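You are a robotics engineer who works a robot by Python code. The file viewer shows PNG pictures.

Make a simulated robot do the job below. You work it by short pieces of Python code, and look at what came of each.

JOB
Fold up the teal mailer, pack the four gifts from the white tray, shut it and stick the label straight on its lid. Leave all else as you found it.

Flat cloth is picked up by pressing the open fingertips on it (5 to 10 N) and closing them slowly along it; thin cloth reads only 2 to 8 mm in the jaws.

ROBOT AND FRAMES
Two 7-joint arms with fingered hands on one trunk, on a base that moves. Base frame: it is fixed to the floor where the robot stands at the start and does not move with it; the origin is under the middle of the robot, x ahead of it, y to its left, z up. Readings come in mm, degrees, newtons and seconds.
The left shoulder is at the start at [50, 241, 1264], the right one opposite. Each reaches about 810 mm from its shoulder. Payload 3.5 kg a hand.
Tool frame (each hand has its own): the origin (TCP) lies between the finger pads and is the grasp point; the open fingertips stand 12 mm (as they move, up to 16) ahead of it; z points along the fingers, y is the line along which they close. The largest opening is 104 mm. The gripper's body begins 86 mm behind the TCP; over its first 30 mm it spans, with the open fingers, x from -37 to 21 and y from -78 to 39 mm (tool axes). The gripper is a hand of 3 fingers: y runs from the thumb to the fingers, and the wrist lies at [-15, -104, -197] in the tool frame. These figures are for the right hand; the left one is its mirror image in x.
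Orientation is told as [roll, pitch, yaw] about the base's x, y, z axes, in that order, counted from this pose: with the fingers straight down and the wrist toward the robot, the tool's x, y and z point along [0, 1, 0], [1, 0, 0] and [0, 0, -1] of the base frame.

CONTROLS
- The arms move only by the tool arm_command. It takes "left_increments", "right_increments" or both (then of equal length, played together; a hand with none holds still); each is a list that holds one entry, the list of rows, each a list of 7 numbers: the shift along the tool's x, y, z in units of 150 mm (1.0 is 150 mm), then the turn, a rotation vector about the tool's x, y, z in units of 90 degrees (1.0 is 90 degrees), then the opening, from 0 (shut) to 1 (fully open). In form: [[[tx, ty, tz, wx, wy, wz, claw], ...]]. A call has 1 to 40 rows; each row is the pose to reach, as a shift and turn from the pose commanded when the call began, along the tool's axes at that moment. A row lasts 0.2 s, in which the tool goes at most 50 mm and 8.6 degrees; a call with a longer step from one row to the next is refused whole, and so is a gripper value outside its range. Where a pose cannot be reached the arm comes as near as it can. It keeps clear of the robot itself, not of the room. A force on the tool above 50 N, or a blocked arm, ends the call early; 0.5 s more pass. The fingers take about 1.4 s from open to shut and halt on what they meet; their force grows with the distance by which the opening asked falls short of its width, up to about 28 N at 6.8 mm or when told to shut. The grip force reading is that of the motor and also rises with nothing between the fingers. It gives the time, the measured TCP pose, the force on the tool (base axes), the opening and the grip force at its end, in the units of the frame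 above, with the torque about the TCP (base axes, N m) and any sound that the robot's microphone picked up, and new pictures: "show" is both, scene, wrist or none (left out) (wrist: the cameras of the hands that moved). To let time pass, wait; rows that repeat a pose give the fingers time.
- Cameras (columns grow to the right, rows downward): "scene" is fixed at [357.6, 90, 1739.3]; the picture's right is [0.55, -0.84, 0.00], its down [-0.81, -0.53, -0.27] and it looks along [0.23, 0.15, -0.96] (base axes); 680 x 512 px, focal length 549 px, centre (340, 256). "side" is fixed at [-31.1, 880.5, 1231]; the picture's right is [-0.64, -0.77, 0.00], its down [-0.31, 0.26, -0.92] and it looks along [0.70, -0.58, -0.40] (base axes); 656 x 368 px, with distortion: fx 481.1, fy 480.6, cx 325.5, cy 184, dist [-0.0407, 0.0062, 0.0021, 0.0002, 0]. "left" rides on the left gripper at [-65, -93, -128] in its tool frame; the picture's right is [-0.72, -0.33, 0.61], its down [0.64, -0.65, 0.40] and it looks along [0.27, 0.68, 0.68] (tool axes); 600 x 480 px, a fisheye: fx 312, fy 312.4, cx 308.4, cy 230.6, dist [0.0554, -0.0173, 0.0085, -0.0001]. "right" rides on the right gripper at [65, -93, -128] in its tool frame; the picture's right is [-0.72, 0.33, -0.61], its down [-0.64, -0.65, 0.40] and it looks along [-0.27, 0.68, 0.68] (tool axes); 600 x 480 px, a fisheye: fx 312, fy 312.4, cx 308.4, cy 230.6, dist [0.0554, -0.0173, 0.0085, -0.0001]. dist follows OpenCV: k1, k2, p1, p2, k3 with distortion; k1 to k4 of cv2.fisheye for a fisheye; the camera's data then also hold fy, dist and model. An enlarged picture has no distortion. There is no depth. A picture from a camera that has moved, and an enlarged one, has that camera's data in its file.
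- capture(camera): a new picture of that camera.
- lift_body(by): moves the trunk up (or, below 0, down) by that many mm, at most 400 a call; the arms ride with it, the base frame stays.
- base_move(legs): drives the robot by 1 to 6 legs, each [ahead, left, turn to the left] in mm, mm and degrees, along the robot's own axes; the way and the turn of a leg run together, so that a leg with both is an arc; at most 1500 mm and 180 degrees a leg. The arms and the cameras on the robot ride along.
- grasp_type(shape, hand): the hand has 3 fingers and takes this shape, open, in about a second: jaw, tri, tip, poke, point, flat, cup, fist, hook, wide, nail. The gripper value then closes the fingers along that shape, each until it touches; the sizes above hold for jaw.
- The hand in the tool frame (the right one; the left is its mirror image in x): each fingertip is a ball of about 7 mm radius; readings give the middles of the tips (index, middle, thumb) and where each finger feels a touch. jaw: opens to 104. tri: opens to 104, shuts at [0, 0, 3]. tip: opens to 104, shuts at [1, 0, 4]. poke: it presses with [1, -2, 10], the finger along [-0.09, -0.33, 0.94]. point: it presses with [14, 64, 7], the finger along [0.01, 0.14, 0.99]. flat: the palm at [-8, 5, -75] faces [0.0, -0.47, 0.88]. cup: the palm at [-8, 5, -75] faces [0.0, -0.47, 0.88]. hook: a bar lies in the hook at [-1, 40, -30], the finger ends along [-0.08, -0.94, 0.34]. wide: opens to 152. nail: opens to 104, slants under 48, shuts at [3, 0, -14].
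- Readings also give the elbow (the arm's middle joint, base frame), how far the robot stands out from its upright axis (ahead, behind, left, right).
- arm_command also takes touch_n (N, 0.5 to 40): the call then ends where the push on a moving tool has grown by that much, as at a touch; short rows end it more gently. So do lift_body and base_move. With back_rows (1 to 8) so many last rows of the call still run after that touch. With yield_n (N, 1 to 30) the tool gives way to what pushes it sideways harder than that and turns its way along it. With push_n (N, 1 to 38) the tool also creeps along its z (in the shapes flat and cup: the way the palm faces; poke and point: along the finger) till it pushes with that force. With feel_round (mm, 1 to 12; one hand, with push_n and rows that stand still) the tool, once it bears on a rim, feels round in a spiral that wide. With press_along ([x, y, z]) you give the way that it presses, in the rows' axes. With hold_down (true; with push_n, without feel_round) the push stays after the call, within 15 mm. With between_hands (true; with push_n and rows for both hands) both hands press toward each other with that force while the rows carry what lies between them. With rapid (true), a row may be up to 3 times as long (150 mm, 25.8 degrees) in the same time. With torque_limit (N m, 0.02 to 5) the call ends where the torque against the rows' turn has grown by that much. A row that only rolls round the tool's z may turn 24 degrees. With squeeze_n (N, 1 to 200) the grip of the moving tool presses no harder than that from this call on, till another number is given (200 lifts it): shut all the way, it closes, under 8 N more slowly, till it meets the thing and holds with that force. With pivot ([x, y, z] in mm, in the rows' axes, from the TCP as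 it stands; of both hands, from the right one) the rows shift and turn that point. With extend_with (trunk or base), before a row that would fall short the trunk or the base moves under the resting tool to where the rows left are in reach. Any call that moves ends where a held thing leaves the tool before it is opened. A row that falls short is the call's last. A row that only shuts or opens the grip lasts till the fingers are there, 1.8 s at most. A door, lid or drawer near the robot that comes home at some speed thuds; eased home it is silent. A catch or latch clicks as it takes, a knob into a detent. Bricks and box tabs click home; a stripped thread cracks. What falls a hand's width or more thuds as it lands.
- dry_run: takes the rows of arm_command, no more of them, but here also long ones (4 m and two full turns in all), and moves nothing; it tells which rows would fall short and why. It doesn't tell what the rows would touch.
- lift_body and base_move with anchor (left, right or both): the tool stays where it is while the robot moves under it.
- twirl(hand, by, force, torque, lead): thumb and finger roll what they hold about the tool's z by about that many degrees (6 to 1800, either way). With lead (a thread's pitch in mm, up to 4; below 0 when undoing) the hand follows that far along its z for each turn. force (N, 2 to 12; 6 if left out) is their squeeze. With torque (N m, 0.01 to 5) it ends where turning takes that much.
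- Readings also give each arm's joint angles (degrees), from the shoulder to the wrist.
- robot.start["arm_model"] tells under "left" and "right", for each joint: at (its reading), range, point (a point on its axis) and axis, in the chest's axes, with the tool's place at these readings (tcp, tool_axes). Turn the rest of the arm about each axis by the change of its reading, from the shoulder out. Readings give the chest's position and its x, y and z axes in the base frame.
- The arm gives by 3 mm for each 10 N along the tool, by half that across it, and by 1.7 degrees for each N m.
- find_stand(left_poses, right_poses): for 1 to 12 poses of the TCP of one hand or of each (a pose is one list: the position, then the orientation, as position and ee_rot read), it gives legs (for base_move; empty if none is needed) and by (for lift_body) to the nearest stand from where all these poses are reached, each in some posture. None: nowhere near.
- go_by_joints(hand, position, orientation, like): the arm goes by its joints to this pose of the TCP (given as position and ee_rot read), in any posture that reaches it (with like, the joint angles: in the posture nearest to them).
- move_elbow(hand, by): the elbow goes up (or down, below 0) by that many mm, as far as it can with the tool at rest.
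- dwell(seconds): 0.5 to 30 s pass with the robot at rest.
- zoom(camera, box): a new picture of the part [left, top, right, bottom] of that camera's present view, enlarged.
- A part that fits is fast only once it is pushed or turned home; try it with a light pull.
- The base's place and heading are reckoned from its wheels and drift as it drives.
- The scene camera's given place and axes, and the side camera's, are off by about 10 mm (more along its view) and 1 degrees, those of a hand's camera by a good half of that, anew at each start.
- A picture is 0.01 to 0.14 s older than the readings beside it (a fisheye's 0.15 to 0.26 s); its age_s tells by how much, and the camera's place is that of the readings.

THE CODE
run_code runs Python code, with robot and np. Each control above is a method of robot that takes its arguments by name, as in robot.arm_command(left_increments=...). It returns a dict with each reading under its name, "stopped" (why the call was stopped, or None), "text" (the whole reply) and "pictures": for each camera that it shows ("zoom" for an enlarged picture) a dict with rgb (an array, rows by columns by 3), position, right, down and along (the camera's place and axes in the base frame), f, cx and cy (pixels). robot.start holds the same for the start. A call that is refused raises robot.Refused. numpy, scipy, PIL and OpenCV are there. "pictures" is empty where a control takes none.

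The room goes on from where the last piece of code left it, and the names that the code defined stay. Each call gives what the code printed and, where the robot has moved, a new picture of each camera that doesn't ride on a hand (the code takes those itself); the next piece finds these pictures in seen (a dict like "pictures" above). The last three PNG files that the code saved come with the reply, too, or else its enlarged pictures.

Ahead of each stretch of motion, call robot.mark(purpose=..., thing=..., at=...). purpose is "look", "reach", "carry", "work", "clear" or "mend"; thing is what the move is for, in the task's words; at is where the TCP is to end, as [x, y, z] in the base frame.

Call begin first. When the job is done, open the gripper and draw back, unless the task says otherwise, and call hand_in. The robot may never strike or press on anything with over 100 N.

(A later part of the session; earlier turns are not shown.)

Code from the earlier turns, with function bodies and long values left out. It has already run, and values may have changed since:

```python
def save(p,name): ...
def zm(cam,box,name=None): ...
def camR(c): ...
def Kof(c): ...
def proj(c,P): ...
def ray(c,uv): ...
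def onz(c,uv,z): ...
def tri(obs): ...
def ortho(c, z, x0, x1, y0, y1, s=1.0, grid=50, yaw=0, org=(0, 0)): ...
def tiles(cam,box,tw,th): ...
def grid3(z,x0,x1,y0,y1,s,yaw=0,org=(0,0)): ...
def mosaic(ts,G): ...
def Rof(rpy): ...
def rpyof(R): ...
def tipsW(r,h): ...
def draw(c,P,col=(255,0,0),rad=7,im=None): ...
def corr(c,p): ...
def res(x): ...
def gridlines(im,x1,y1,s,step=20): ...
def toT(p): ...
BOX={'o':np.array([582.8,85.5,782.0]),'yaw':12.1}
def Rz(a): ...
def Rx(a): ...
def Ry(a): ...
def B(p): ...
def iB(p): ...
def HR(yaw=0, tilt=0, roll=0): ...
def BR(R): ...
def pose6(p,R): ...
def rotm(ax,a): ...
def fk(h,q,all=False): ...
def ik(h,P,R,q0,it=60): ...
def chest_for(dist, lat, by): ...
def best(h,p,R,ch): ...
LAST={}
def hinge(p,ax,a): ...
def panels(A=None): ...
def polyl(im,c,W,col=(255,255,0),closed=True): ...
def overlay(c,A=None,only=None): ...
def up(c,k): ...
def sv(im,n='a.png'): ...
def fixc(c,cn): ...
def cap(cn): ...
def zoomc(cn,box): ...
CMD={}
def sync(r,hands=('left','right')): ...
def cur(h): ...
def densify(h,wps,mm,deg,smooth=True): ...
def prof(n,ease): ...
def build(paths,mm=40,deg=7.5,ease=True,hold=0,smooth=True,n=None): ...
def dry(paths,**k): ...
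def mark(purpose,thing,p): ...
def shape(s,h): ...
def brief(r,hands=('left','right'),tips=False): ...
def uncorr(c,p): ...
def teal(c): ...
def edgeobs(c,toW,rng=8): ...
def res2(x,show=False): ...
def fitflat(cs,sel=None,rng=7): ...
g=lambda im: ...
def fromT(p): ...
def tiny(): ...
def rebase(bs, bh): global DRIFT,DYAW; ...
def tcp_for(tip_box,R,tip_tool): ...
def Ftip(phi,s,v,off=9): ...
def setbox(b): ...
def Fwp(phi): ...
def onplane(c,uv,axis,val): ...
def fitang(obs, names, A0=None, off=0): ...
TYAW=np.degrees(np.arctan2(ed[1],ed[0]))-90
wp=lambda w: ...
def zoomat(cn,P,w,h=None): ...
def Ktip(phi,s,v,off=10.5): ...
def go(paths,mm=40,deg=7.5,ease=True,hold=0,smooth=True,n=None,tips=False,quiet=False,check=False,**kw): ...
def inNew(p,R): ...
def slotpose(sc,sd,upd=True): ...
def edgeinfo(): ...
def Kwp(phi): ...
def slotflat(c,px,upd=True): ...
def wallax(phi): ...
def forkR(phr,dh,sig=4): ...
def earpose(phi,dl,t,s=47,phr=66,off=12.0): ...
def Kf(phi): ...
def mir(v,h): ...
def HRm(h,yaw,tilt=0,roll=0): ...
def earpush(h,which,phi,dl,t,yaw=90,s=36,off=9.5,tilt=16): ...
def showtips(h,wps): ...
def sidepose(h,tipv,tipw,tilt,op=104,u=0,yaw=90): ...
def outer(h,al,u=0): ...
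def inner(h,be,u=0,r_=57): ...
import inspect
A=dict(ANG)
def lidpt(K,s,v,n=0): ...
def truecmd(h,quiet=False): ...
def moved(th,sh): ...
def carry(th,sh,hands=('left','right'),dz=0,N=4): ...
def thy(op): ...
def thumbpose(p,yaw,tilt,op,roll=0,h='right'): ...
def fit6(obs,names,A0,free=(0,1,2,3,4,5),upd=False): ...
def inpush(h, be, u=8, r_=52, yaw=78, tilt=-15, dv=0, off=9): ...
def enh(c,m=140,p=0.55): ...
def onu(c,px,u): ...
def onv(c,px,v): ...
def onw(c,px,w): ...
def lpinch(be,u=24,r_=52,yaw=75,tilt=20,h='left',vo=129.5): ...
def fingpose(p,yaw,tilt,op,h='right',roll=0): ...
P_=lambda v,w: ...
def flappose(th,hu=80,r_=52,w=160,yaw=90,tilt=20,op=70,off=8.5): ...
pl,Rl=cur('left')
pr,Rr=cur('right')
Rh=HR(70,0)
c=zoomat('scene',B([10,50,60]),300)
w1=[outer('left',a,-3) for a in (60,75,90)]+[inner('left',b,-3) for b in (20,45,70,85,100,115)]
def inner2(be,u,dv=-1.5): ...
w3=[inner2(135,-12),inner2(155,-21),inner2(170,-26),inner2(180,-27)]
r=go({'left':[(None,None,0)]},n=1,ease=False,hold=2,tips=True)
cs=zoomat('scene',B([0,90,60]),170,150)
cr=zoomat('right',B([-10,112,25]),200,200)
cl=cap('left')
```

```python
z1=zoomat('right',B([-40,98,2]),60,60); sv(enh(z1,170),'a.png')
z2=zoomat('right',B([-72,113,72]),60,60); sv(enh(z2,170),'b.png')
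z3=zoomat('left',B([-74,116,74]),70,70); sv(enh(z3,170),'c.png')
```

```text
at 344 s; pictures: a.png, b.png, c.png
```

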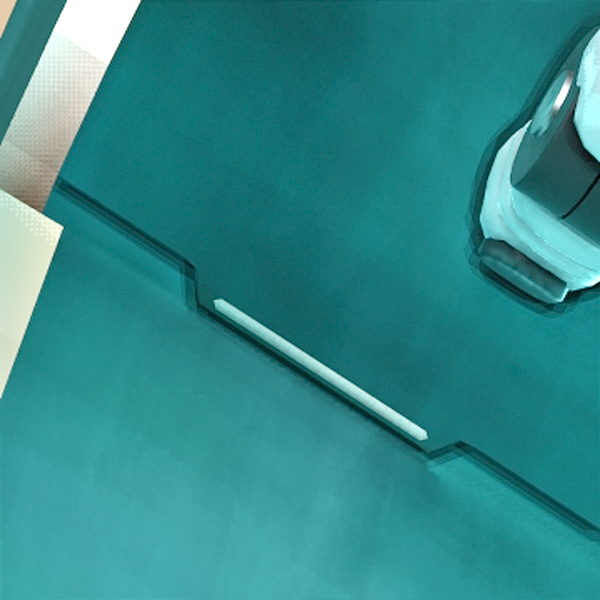

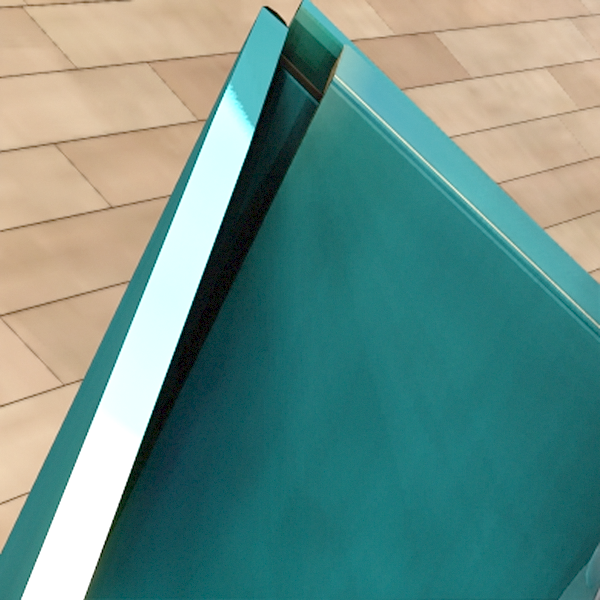

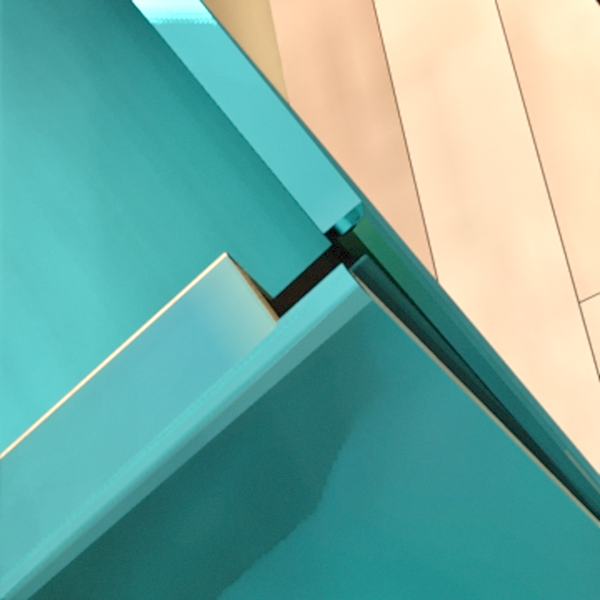

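```python
CMD['left']=truecmd('left'); pl,Rl=cur('left')
mark('work','left side wall of the mailer',pl+[0,7,2])
r=go({'left':[(np.array([pl[0],114.5,pl[2]+2.5]),Rl,0)]},n=4,ease=False,hold=4,squeeze_n=28,tips=True); brief(r,['right'])
z1=zoomat('right',B([-10,112,25]),200,200); sv(enh(z1,170),'a.png')
cs=zoomat('scene',B([0,90,60]),170,150); sv(g(cs['rgb']),'b.png'); tiny()
```

```text
left 8 res 0.4 true cmd [-26.5 107.5  32.2] [  0.2  -0.1 -89.8]
t 345.8 stopped: None
  left box [-27.3 116.4  32.9] rpy [  0.3   0.1 -89.9] F [ 1.1  1.1 -6.3] M [-26. -30.  50.] w 8.7 g 28.0 q [ 41.  34. -64. 115.  46. -61.  -1.] elb [-40. 498. 211.]
    tips [-35.5 105.6  29.2] [-16.  105.3  29.9] [-28.4 124.7  32.5]
  extra {'left_mean force': [-1.04, 2.72, -6.3], 'left_touch': [[-8.0, 5.6, 2.8], [10.3, 6.7, 2.3], [-0.4, -2.7, 0.4]], 'right_mean force': [-0.63, -4.17, 17.58], 'right_still pressing with': 18, 'stops so far': '1, the hardest at 50 N'}
t 345.8 stopped: None
  right box [  6.3 -25.2  11.1] rpy [-0.3 -0.4 69.8] F [-5.1 -3.8 17.6] M [-57. 102.  30.] w 0.1 g 18.0 q [ 52.  32. -65.  86.  83. -60. -53.] elb [-275. -230.  246.]
  extra {'left_mean force': [-1.04, 2.72, -6.3], 'left_touch': [[-8.0, 5.6, 2.8], [10.3, 6.7, 2.3], [-0.4, -2.7, 0.4]], 'right_mean force': [-0.63, -4.17, 17.58], 'right_still pressing with': 18, 'stops so far': '1, the hardest at 50 N'}
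at 346 s; pictures: scene, side, a.png, b.png, t.png
```

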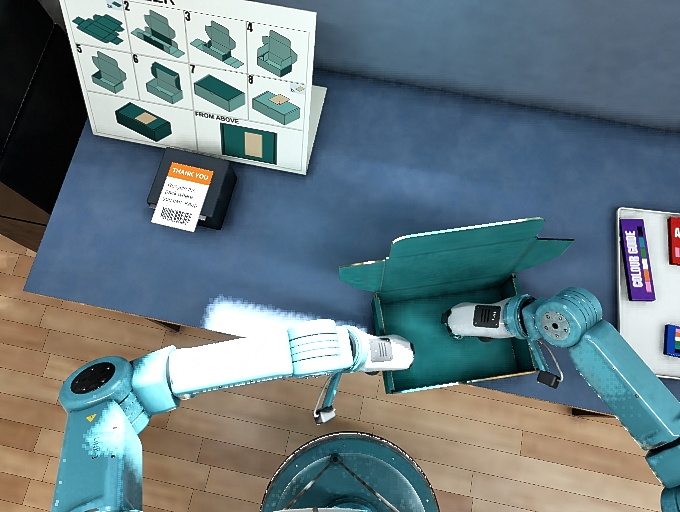

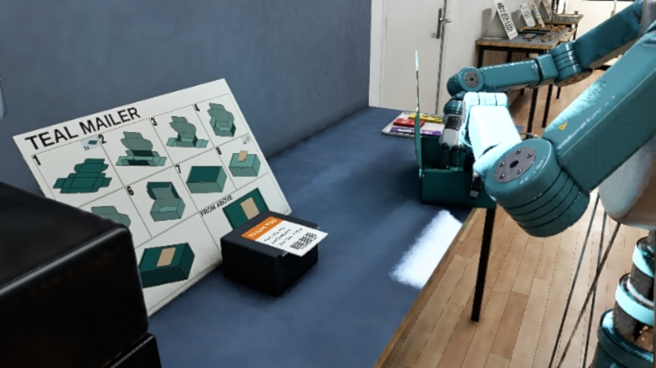

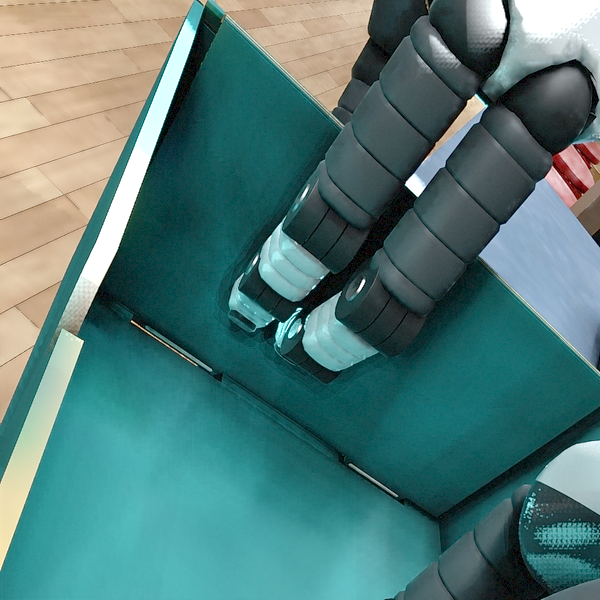

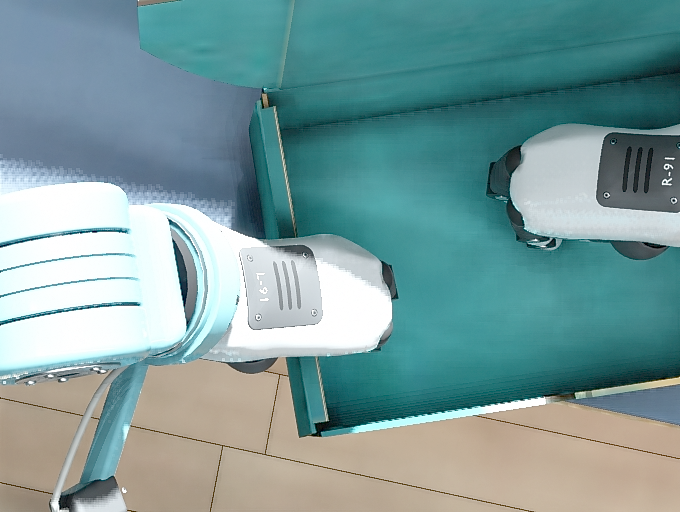

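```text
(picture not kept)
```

```python
pl,Rl=cur('left')
r=go({'left':[(pl+[0,1,-7],Rl,0)]},n=3,ease=False,hold=3,squeeze_n=12,tips=True); brief(r,['right'])
z1=zoomat('right',B([-10,112,25]),200,200); sv(enh(z1,170),'a.png')
cs=zoomat('scene',B([20,105,70]),120,120); sv(g(cs['rgb']),'b.png'); tiny()
```

```text
t 347.0 stopped: None
  left box [-27.  114.3  31.3] rpy [  0.2  -0.5 -90. ] F [-0.   4.1  6.7] M [ 14.   1. -20.] w 10.0 g 12.3 q [ 41.  34. -64. 115.  46. -60.  -2.] elb [-41. 499. 210.]
    tips [-32.5 104.3  28.8] [-15.7 103.1  28.4] [-28.  122.6  28.7]
  extra {'left_mean force': [-3.43, 3.05, 7.15], 'left_touch': [[-5.0, 6.6, 2.8], [11.6, 6.9, 3.3], [-0.9, -3.6, 2.6]], 'right_mean force': [0.3, -4.49, 17.66], 'right_still pressing with': 18, 'stops so far': '1, the hardest at 50 N'}
t 347.0 stopped: None
  right box [  6.3 -25.2  11.1] rpy [-0.4 -0.4 69.8] F [-3.  -2.9 17.5] M [-57. 102.   0.] w 0.1 g 18.1 q [ 52.  32. -65.  86.  83. -60. -53.] elb [-275. -230.  246.]
  extra {'left_mean force': [-3.43, 3.05, 7.15], 'left_touch': [[-5.0, 6.6, 2.8], [11.6, 6.9, 3.3], [-0.9, -3.6, 2.6]], 'right_mean force': [0.3, -4.49, 17.66], 'right_still pressing with': 18, 'stops so far': '1, the hardest at 50 N'}
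at 347 s; pictures: scene, side, a.png, b.png, t.png
```

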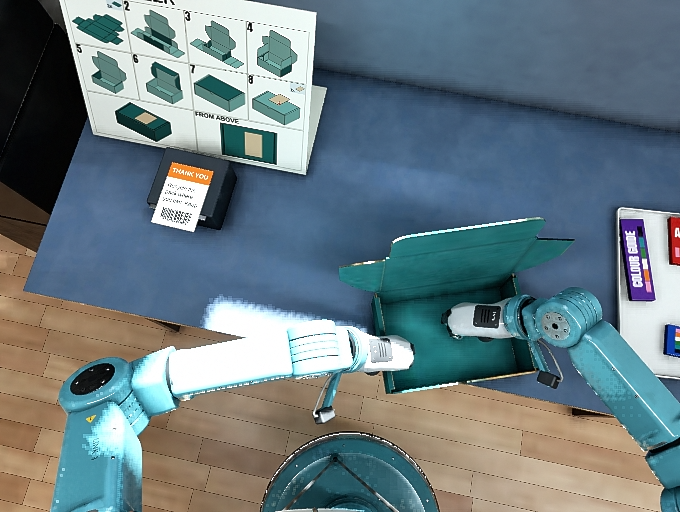

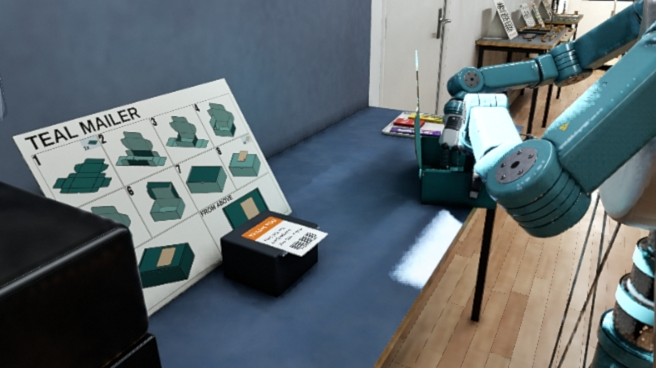

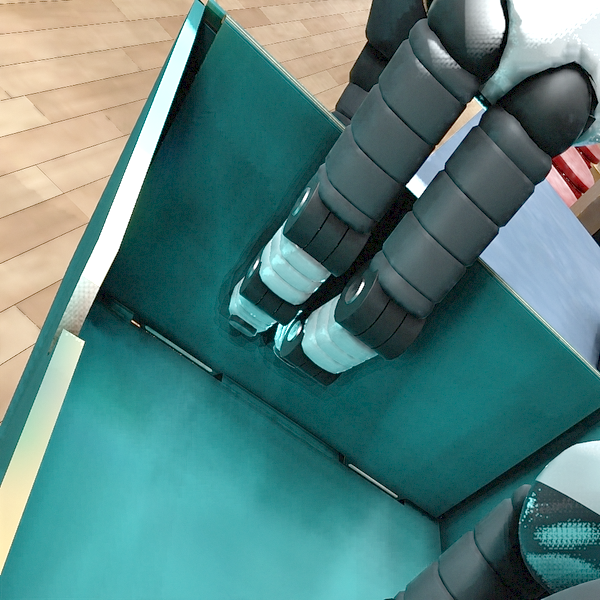

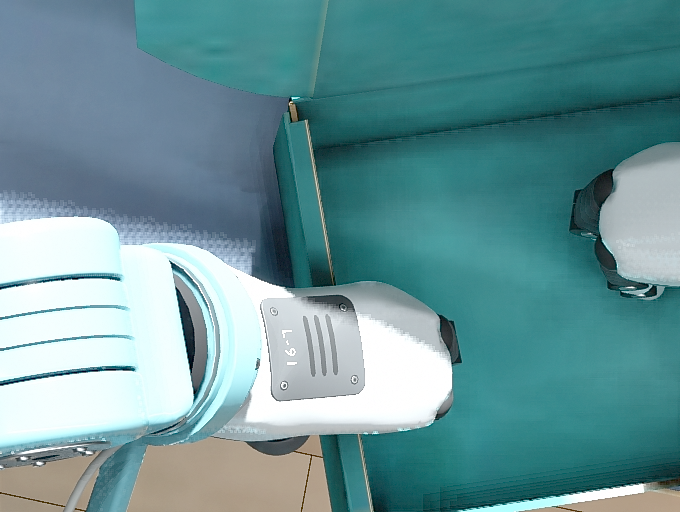

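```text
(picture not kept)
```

```python
CMD['right']=truecmd('right'); pr,Rr=cur('right')
Rn=HR(89,5); ft=np.array([-2.1,32,3.7]); P_=lambda v,w:np.array([34,v,w])-Rn@ft
mark('reach','top of the left side wall',P_(110,86))
r=go({'right':[(np.array([6,-25,30.]),Rr,0),(np.array([22,10,85.]),HR(80,2),30),(P_(100,103),Rn,50),(P_(109,95),Rn,50)],'left':[(cur('left')[0]+[0,2,2],None)]},check=True,hold=2,tips=True)
z1=zoomat('right',B([34,111,78]),170,170); sv(enh(z1,170),'a.png')
cs=zoomat('scene',B([20,105,70]),120,120); sv(g(cs['rgb']),'b.png')
z2=zoomat('left',B([40,113,76]),170,170); sv(enh(z2,170),'c.png')
```

```text
right 9 res 0.4 true cmd [  5.1 -24.9   1.9] [-0.1  0.  70. ]
t 349.0 stopped: None
  right box [30.8 77.5 95.1] rpy [-0.3 -5.  89.2] F [-0.2  0.3 -0.9] M [-23.  20. -40.] w 49.2 g 0.1 q [ 62.  17. -64.  81.  90. -74. -59.] elb [-201. -176.  267.]
    tips [ 24.3 110.4  93.6] [ 42.5 109.9  93.9] [30.3 45.5 88.7]
  left box [-28. 115.  33.] rpy [  0.2  -0.5 -90. ] F [-0.3 -1.   2.7] M [  9. -21. -40.] w 11.4 g 12.2 q [ 41.  34. -64. 115.  46. -60.  -2.] elb [-39. 501. 209.]
    tips [-33.1 103.   30.6] [-17.2 103.4  30.6] [-28.9 123.4  31. ]
  extra {'left_mean force': [0.69, -0.85, 2.93], 'left_touch': [[-6.3, 7.1, 2.8], [10.9, 7.0, 3.4], [-0.9, -3.2, 2.1]], 'right_mean force': [-0.27, 0.43, -0.26], 'stops so far': '1, the hardest at 50 N'}
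at 349 s; pictures: scene, side, a.png, b.png, c.png
```

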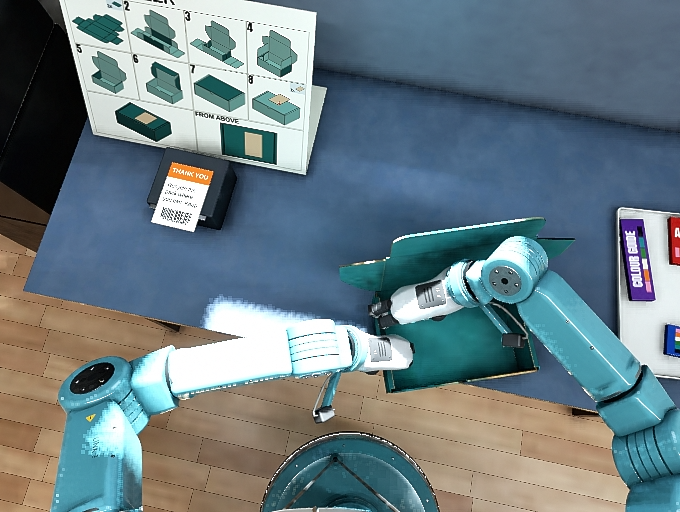

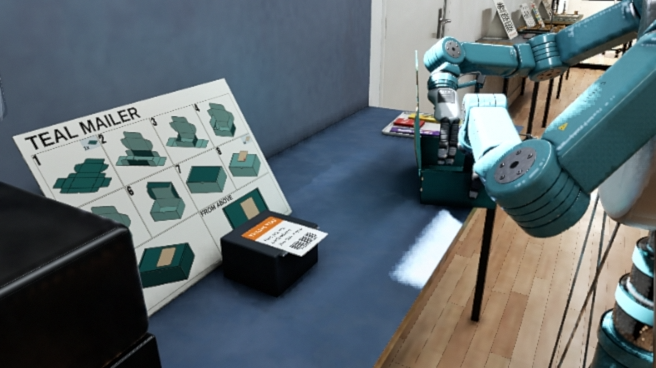

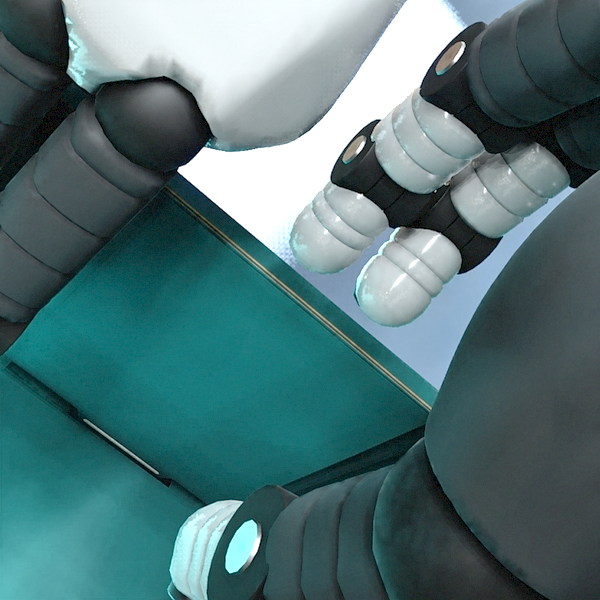

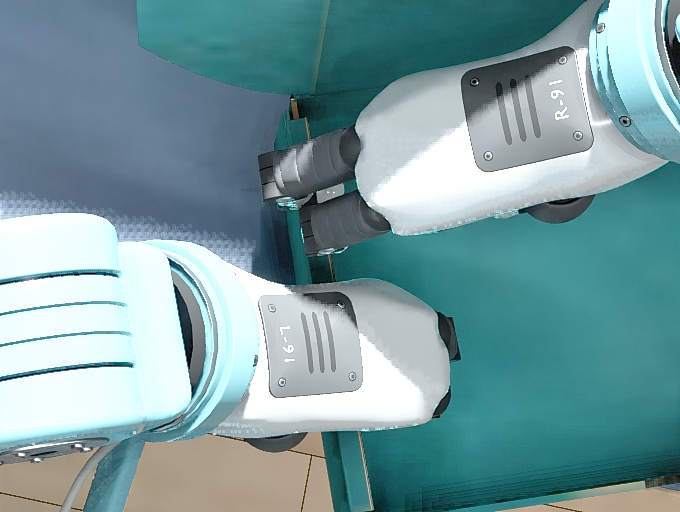

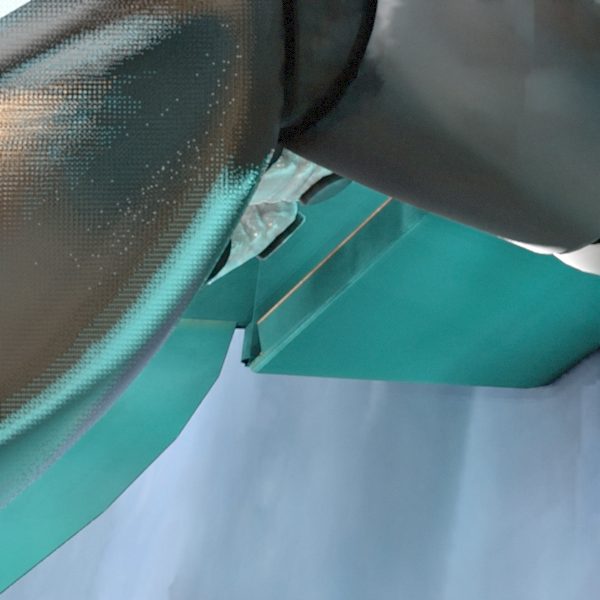

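```python
for w in (76.5,78):
    print(w,'right',onw(z1,(167,187),w).round(1),onw(z1,(430,411),w).round(1),'left',onw(z2,(392,198),w).round(1),onw(z2,(258,323),w).round(1),'scene',onw(cs,(305,118),w).round(1),onw(cs,(333,275),w).round(1),onw(cs,(368,490),w).round(1))
print(proj(z1,np.array(tipsW(LAST['r'],'right'))))
```

```text
76.5 right [  0.4 111.8  76.5] [ 72.6 111.1  76.5] left [ 29.8 109.2  76.5] [ 75.5 109.2  76.5] scene [ 74.8 111.7  76.5] [ 14.1 110.6  76.5] [-65.4 110.3  76.5]
78 right [  0.1 110.2  78. ] [ 71.4 109.5  78. ] left [ 27.6 111.   78. ] [ 72.3 111.   78. ] scene [ 74.6 111.8  78. ] [ 13.9 110.7  78. ] [-65.5 110.5  78. ]
[[314.5 229.8]
 [384.4 291.2]
 [208.1 560.6]]
at 349 s; pictures: none, as the robot has not moved
```

```python
mark('work','top of the left side wall, pressed down',P_(110,82))
r=go({'right':[(P_(109.6,86.3),Rn)]},n=2,ease=False,hold=1,tips=True)
r=go({'right':[(None,None,None)]},n=6,ease=False,push_n=28,tips=True); brief(r,['left'],True)
z1=zoomat('right',B([30,111,40]),200,200); sv(enh(z1,170),'a.png'); tiny()
```

```text
t 349.9 stopped: None
  right box [31.1 77.4 86.4] rpy [-0.2 -5.1 89.2] F [ 0.5 -1.   0.4] M [-2. 28. 30.] w 49.7 g 0.0 q [ 61.  16. -64.  80.  90. -73. -60.] elb [-204. -172.  264.]
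    tips [ 24.6 110.3  85. ] [ 42.8 109.8  85.2] [30.6 45.4 79.9]
  extra {'left_touch': [[-6.1, 6.9, 4.1], [10.1, 7.2, 2.7], [-1.4, -3.4, 1.6]], 'stops so far': '1, the hardest at 50 N'}
t 351.3 stopped: None
  right box [32.4 82.8 82.8] rpy [-0.2 -7.2 89.3] F [-2.5 -2.5 27. ] M [958. 270. 130.] w 50.3 g 0.1 q [ 60.  16. -64.  78.  91. -72. -63.] elb [-206. -171.  258.]
    tips [ 26.7 115.9  83.5] [ 44.1 115.2  82.8] [31.9 51.  75.2]
  extra {'left_mean force': [0.49, 1.26, 3.08], 'left_touch': [[-6.4, 6.6, 3.5], [10.9, 5.2, 1.8], [-0.7, -3.0, 2.2]], 'right_mean force': [-0.19, -2.33, 16.86], 'right_touch': [[10.1, 33.6, 10.6], None, None], 'heard': 'click, click', 'stops so far': '1, the hardest at 50 N'}
t 351.3 stopped: None
  left box [-26.8 118.5  32.6] rpy [  0.3  -0.3 -89.9] F [2.1 2.6 3.2] M [-36.   4. -60.] w 9.6 g 11.9 q [ 41.  34. -64. 115.  46. -60.  -2.] elb [-39. 501. 214.]
    tips [-32.8 107.1  28.4] [-15.6 107.4  29.3] [-27.7 127.2  30.2]
  extra {'left_mean force': [0.49, 1.26, 3.08], 'left_touch': [[-6.4, 6.6, 3.5], [10.9, 5.2, 1.8], [-0.7, -3.0, 2.2]], 'right_mean force': [-0.19, -2.33, 16.86], 'right_touch': [[10.1, 33.6, 10.6], None, None], 'heard': 'click, click', 'stops so far': '1, the hardest at 50 N'}
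at 352 s; pictures: scene, side, a.png, t.png
```

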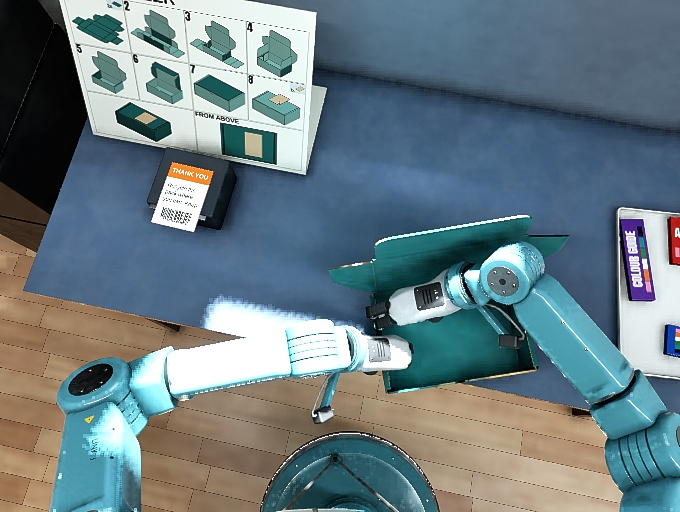

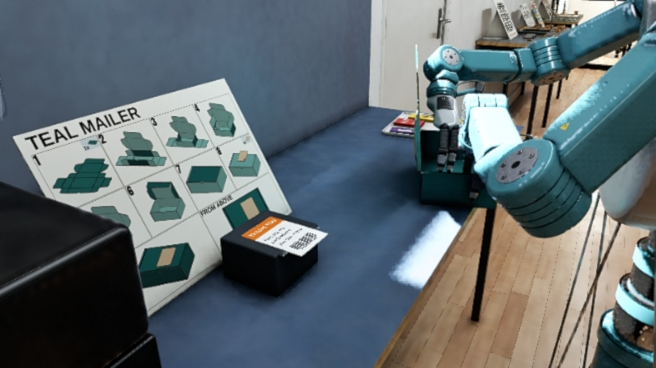

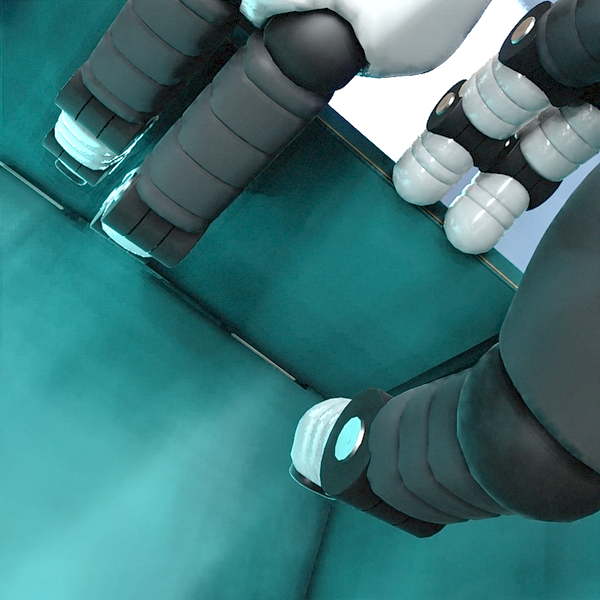

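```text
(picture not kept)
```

```python
CMD['right']=truecmd('right'); pr,Rr=cur('right')
tg=np.array([15,-113.5,48.]); Rg=HR(90,4)
mark('reach','right side wall of the mailer, to carry the box',tg)
r=go({'right':[(np.array([31,76,104.]),Rr,50),(np.array([20,-20,120.]),Rg,50),(tg+[0,0,62],Rg,50),(tg,Rg,44)]},check=True,hold=1,tips=True); brief(r,['left'],True)
A.update(SL=90,AL=85,IL=95,KL=90,FL=90,K=84.6,F=90)
c=zoomat('scene',B([10,0,60]),330); sv(overlay(dict(c,rgb=g(c['rgb'])),A,only=['base','F','K','SL','SR','L']),'a.png')
cr=cap('right'); sv(overlay(dict(cr,rgb=g(cr['rgb'])),A,only=['base','F','SR']),'b.png')
zt=zoomc('scene',[590,190,680,390]); save(zt,'c.png')
```

```text
right 5 res 0.3 true cmd [31.3 79.4 67.8] [ 0. -5. 89.]
t 354.1 stopped: None
  right box [  17.4 -115.9   50. ] rpy [-0.1 -3.9 90. ] F [-0.8 -0.3  0.3] M [36. -4. 10.] w 44.3 g 0.0 q [ 60.  30. -58.  63.  98. -84. -89.] elb [-247. -231.  276.]
    tips [ 11.9 -85.9  48.2] [ 28.1 -85.9  48. ] [  17.2 -145.5   44.7]
  extra {'left_touch': [[-5.3, 7.6, 3.8], [11.0, 7.4, 2.9], [-0.7, -3.1, 2.2]], 'stops so far': '1, the hardest at 50 N'}
t 354.1 stopped: None
  left box [-26.5 116.4  31.5] rpy [  0.1  -0.4 -90.1] F [-0.3 -0.9  2.8] M [ 27.  16. -10.] w 9.5 g 11.7 q [ 41.  34. -64. 115.  46. -60.  -2.] elb [-40. 502. 214.]
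    tips [-32.  104.8  27.1] [-15.4 105.2  27.9] [-27.4 124.5  29.3]
  extra {'left_touch': [[-5.3, 7.6, 3.8], [11.0, 7.4, 2.9], [-0.7, -3.1, 2.2]], 'stops so far': '1, the hardest at 50 N'}
at 354 s; pictures: scene, side, a.png, b.png, c.png
```

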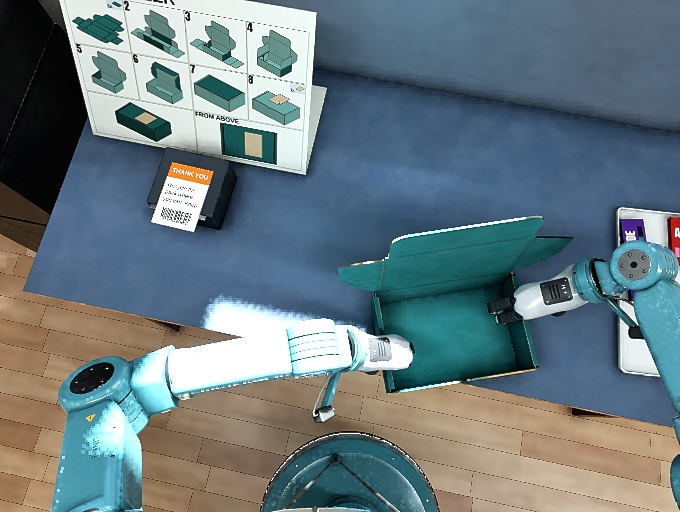

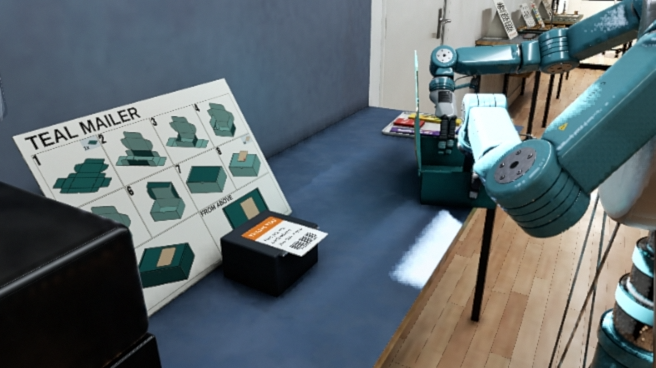

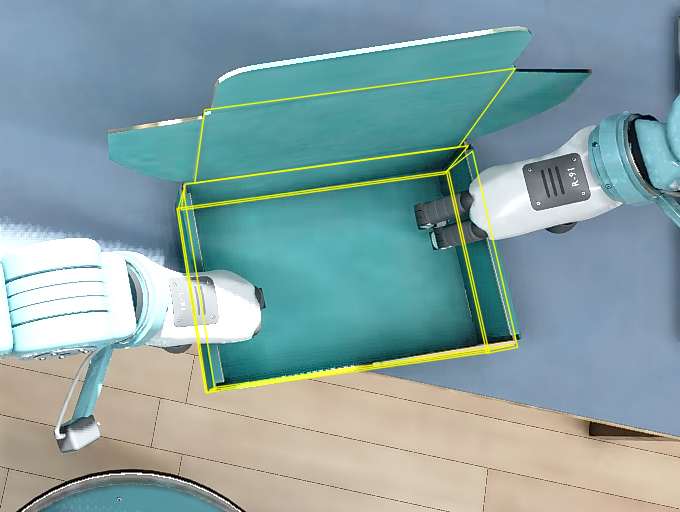

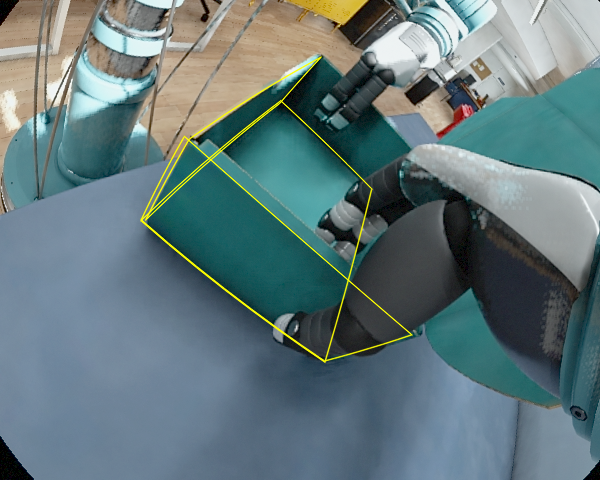

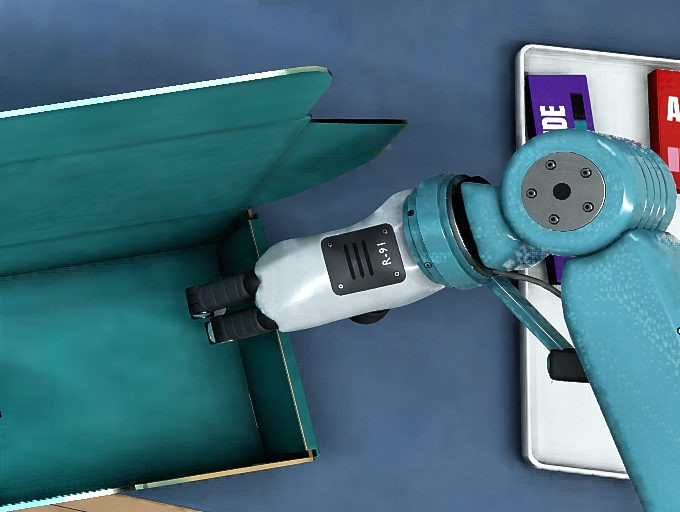

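```python
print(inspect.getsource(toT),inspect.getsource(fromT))
CMD['left']=truecmd('left'); CMD['right']=truecmd('right')
r=go({'right':[(None,None,0)]},n=3,ease=False,hold=2,squeeze_n=12,tips=True)
dst=iB(np.array(list(fromT([568,-180,783]))[:2]+[783])); th=TYAW-BOX['yaw']; print(dst,th)
P_=carry(th,[dst[0],dst[1],0],dz=6)
for h in P_: P_[h][-1]=(P_[h][-1][0]+[0,0,1.0*(h=='left')],P_[h][-1][1])
mark('carry','mailer, set square on the table',P_['right'][-1][0])
r=go(P_,n=9,check=True,tips=True,hold=1)
BOX['o']=B([dst[0],dst[1],0]); BOX['yaw']=TYAW; edgeinfo(); brief(r,tips=True)
c=zoomat('scene',B([10,0,60]),330); sv(overlay(dict(c,rgb=g(c['rgb'])),A,only=['base','F','K','SL','SR','L']),'a.png')
zb=zoomc('scene',[85,0,325,180]); save(zb,'b.png'); tiny()
```

```text
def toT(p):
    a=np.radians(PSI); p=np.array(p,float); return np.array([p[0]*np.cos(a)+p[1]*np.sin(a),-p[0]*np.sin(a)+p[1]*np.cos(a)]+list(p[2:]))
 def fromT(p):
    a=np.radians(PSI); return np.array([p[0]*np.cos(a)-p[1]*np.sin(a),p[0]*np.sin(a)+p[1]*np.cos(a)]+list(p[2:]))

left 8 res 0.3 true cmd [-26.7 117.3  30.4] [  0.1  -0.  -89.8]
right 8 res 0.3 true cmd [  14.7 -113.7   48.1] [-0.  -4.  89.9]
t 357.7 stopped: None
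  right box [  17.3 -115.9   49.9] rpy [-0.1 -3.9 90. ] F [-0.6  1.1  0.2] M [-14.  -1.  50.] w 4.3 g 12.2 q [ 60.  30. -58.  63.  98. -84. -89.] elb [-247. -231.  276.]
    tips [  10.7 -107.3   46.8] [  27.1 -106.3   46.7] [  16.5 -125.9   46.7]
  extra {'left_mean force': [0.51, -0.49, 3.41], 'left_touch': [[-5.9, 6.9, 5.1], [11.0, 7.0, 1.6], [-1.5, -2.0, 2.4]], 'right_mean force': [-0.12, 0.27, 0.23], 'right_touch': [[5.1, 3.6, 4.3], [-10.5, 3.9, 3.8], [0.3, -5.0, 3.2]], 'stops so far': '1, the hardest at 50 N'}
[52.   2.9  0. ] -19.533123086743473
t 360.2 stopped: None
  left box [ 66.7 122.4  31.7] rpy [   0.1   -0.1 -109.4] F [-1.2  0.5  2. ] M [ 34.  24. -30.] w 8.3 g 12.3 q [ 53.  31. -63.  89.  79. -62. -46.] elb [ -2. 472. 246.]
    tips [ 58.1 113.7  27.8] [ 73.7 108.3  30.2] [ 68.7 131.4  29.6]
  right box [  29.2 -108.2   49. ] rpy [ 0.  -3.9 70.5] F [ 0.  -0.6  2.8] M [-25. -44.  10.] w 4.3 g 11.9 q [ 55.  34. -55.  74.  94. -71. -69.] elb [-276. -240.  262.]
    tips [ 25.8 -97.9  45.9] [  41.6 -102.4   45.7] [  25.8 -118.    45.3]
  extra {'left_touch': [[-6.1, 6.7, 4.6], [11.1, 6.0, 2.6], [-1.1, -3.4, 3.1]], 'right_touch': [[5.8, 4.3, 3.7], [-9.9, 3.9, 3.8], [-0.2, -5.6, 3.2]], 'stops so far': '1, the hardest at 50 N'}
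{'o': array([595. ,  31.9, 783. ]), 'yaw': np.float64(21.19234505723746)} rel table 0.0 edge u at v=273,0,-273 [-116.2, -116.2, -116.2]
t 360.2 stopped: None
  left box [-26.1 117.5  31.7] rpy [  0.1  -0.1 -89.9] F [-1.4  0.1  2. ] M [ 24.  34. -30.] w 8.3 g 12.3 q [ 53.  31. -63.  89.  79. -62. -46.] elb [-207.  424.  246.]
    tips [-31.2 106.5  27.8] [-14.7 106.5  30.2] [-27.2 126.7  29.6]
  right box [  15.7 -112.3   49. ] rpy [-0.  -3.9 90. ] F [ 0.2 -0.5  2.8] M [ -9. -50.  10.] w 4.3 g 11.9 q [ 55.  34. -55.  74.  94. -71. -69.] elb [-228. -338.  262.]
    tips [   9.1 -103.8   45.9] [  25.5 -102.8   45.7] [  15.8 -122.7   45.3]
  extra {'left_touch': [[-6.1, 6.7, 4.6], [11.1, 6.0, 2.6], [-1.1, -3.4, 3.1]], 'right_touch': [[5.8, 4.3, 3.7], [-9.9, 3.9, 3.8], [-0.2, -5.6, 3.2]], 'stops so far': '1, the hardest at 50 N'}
at 360 s; pictures: scene, side, a.png, b.png, t.png
```

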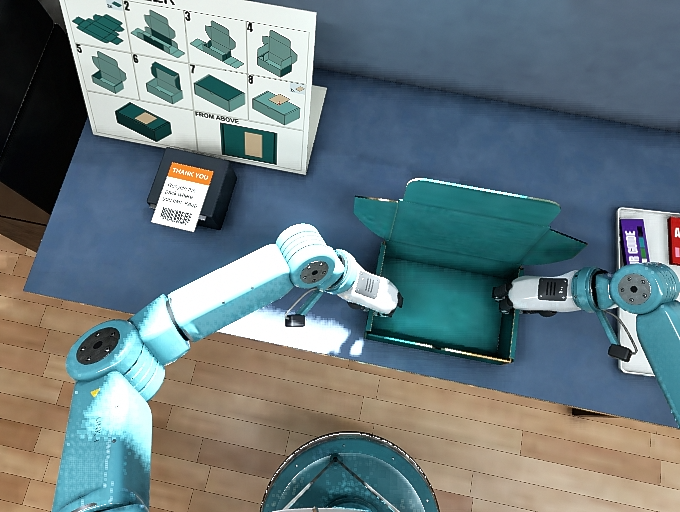

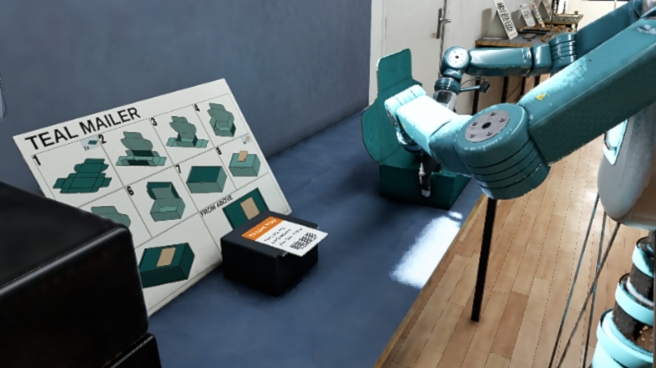

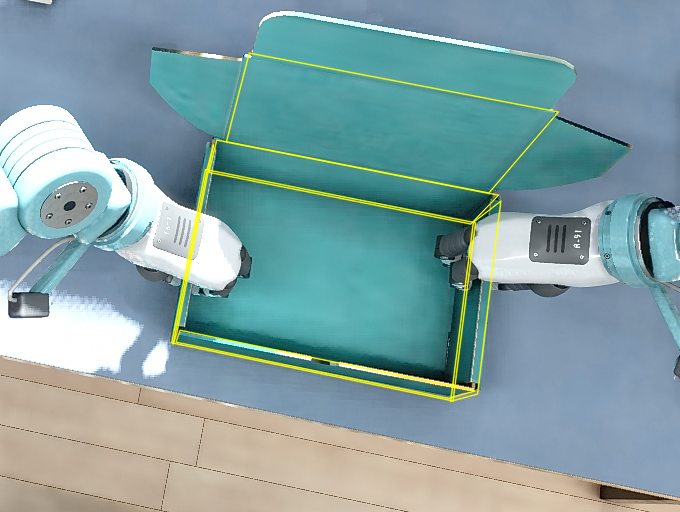

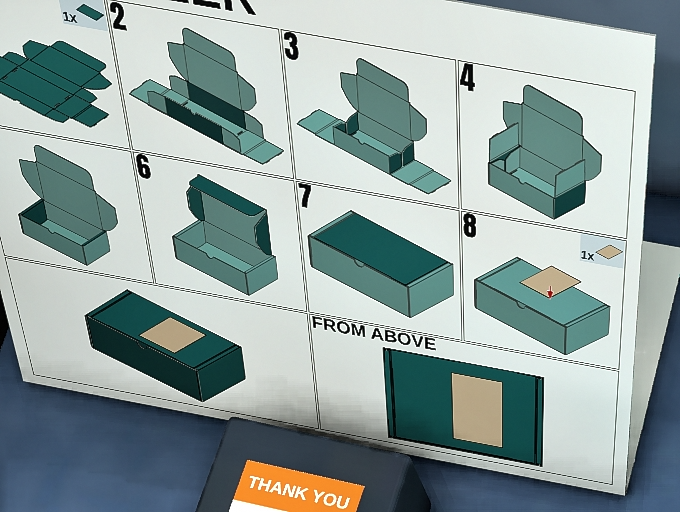

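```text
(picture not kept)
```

```python
pl,Rl=cur('left'); pr,Rr=cur('right')
mark('clear','mailer',[-10,-330,150])
r=go({'left':[(None,None,44)],'right':[(None,None,44)]},n=2,ease=False,hold=1,quiet=True,squeeze_n=14)
wl=[(pl+[0,0,72],Rl,50),(np.array([-25,215,135.]),HRm('left',85,10),50)]
wr=[(pr+[0,0,60],Rr,50),(np.array([0,-230,150.]),HR(70,2),70),(np.array([20,-385,160.]),HR(35,0),90)]
mark('reach','gifts in the white tray',wr[-1][0])
r=go({'left':wl,'right':wr},check=True,hold=1)
cr=cap('right'); save(cr,'a.png')
zt=zoomc('scene',[590,190,680,390]); save(zt,'b.png')
zs=zoomat('side',B([100,-420,10]),130); save(zs,'c.png')
```

```text
t 365.4 stopped: None
  left box [-24.8 214.7 135.5] rpy [  0.2 -10.  -85.1] F [-0.1 -0.7  0.4] M [-26. -11.   0.] w 48.4 g 0.1 q [ 51.  51. -49. 101.  98. -64. -51.] elb [-250.  515.  289.]
  right box [  19.7 -383.7  158.5] rpy [ 0.1 -0.1 35.1] F [ 0.1  0.4 -0.9] M [  4.   9. -10.] w 92.1 g 0.2 q [ 52.  71. -44.  86.  95. -59. -33.] elb [-338. -464.  358.]
  extra {'stops so far': '1, the hardest at 50 N'}
at 365 s; pictures: scene, side, a.png, b.png, c.png
```

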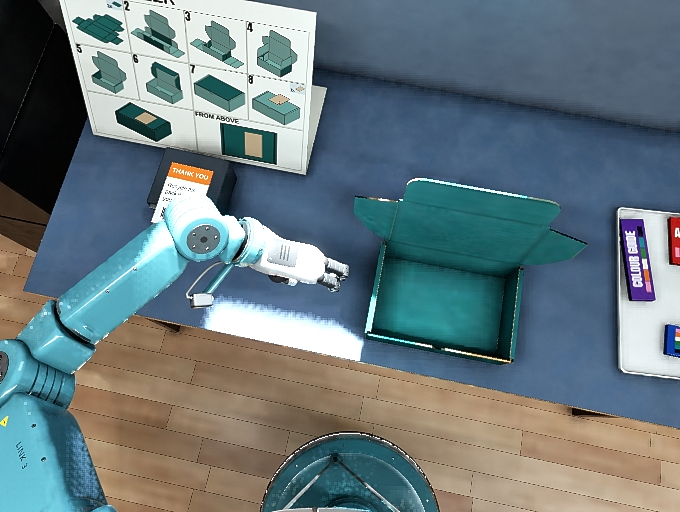

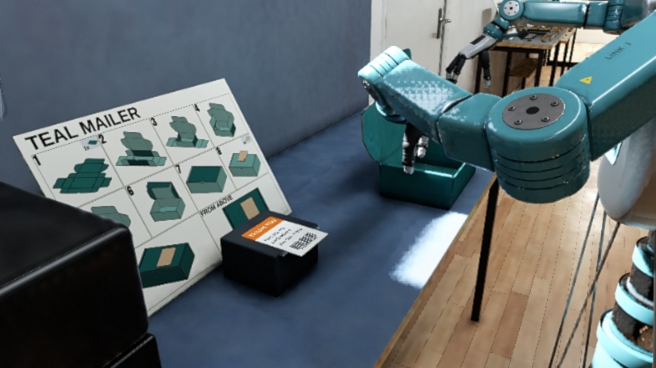

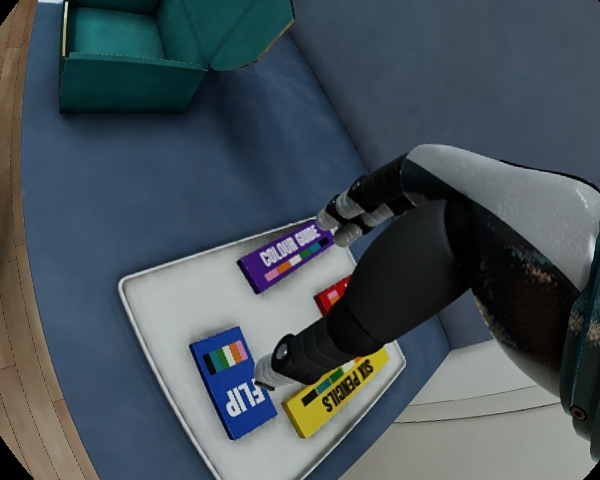

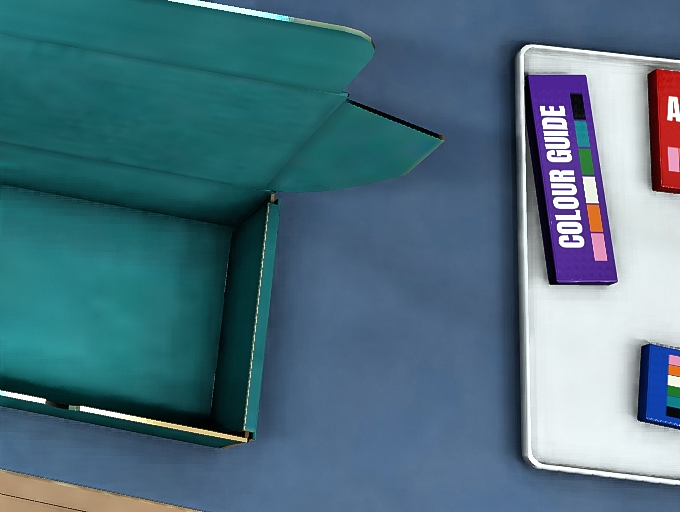

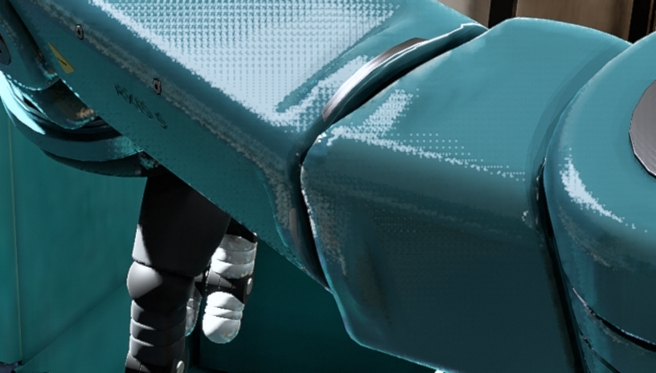

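```python
g1=zoomc('right',[170,300,310,450]); save(g1,'a.png')
g2=zoomc('right',[270,320,410,460]); save(g2,'b.png')
g3=zoomc('right',[220,200,370,330]); save(g3,'c.png')
```

```text
at 365 s; pictures: a.png, b.png, c.png
```

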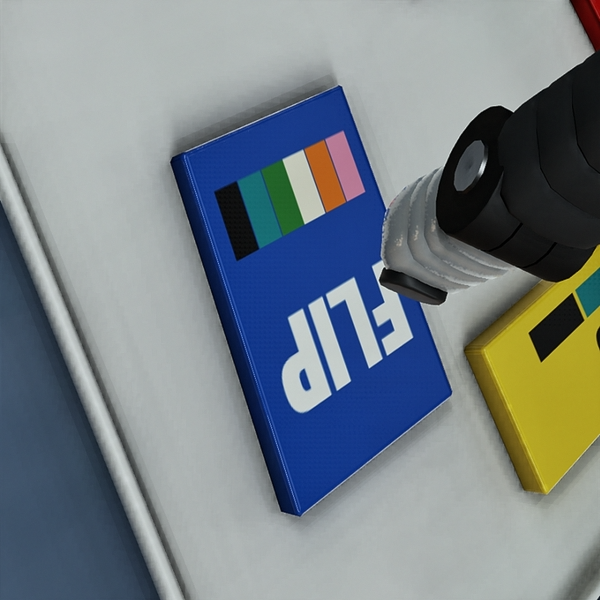

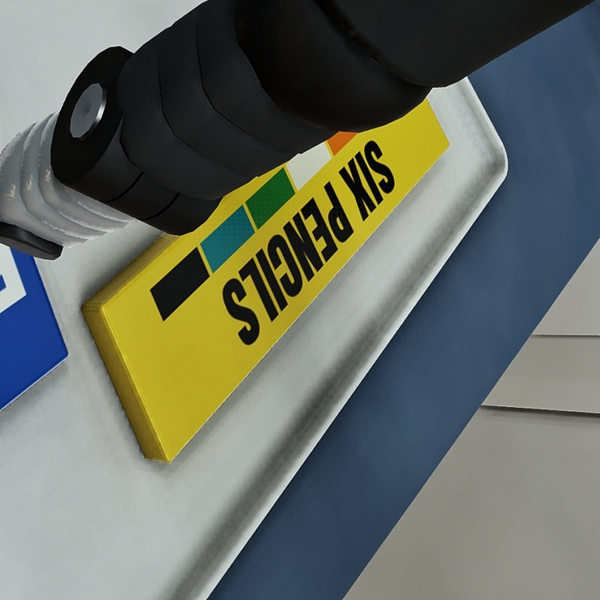

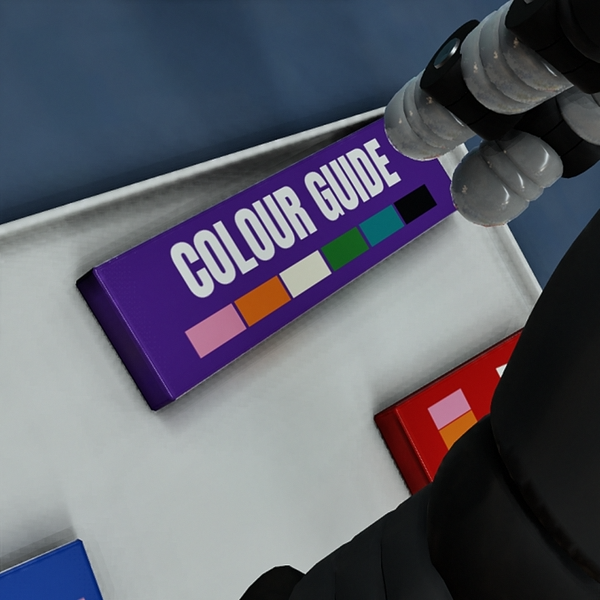

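```python
s1=zoomc('scene',[600,200,680,310]); save(s1,'a.png')
s2=zoomc('scene',[610,300,680,385]); save(s2,'b.png')
s3=zoomc('scene',[350,225,540,375]); sv(g(s3['rgb']),'c.png')
```

```text
at 365 s; pictures: a.png, b.png, c.png
```

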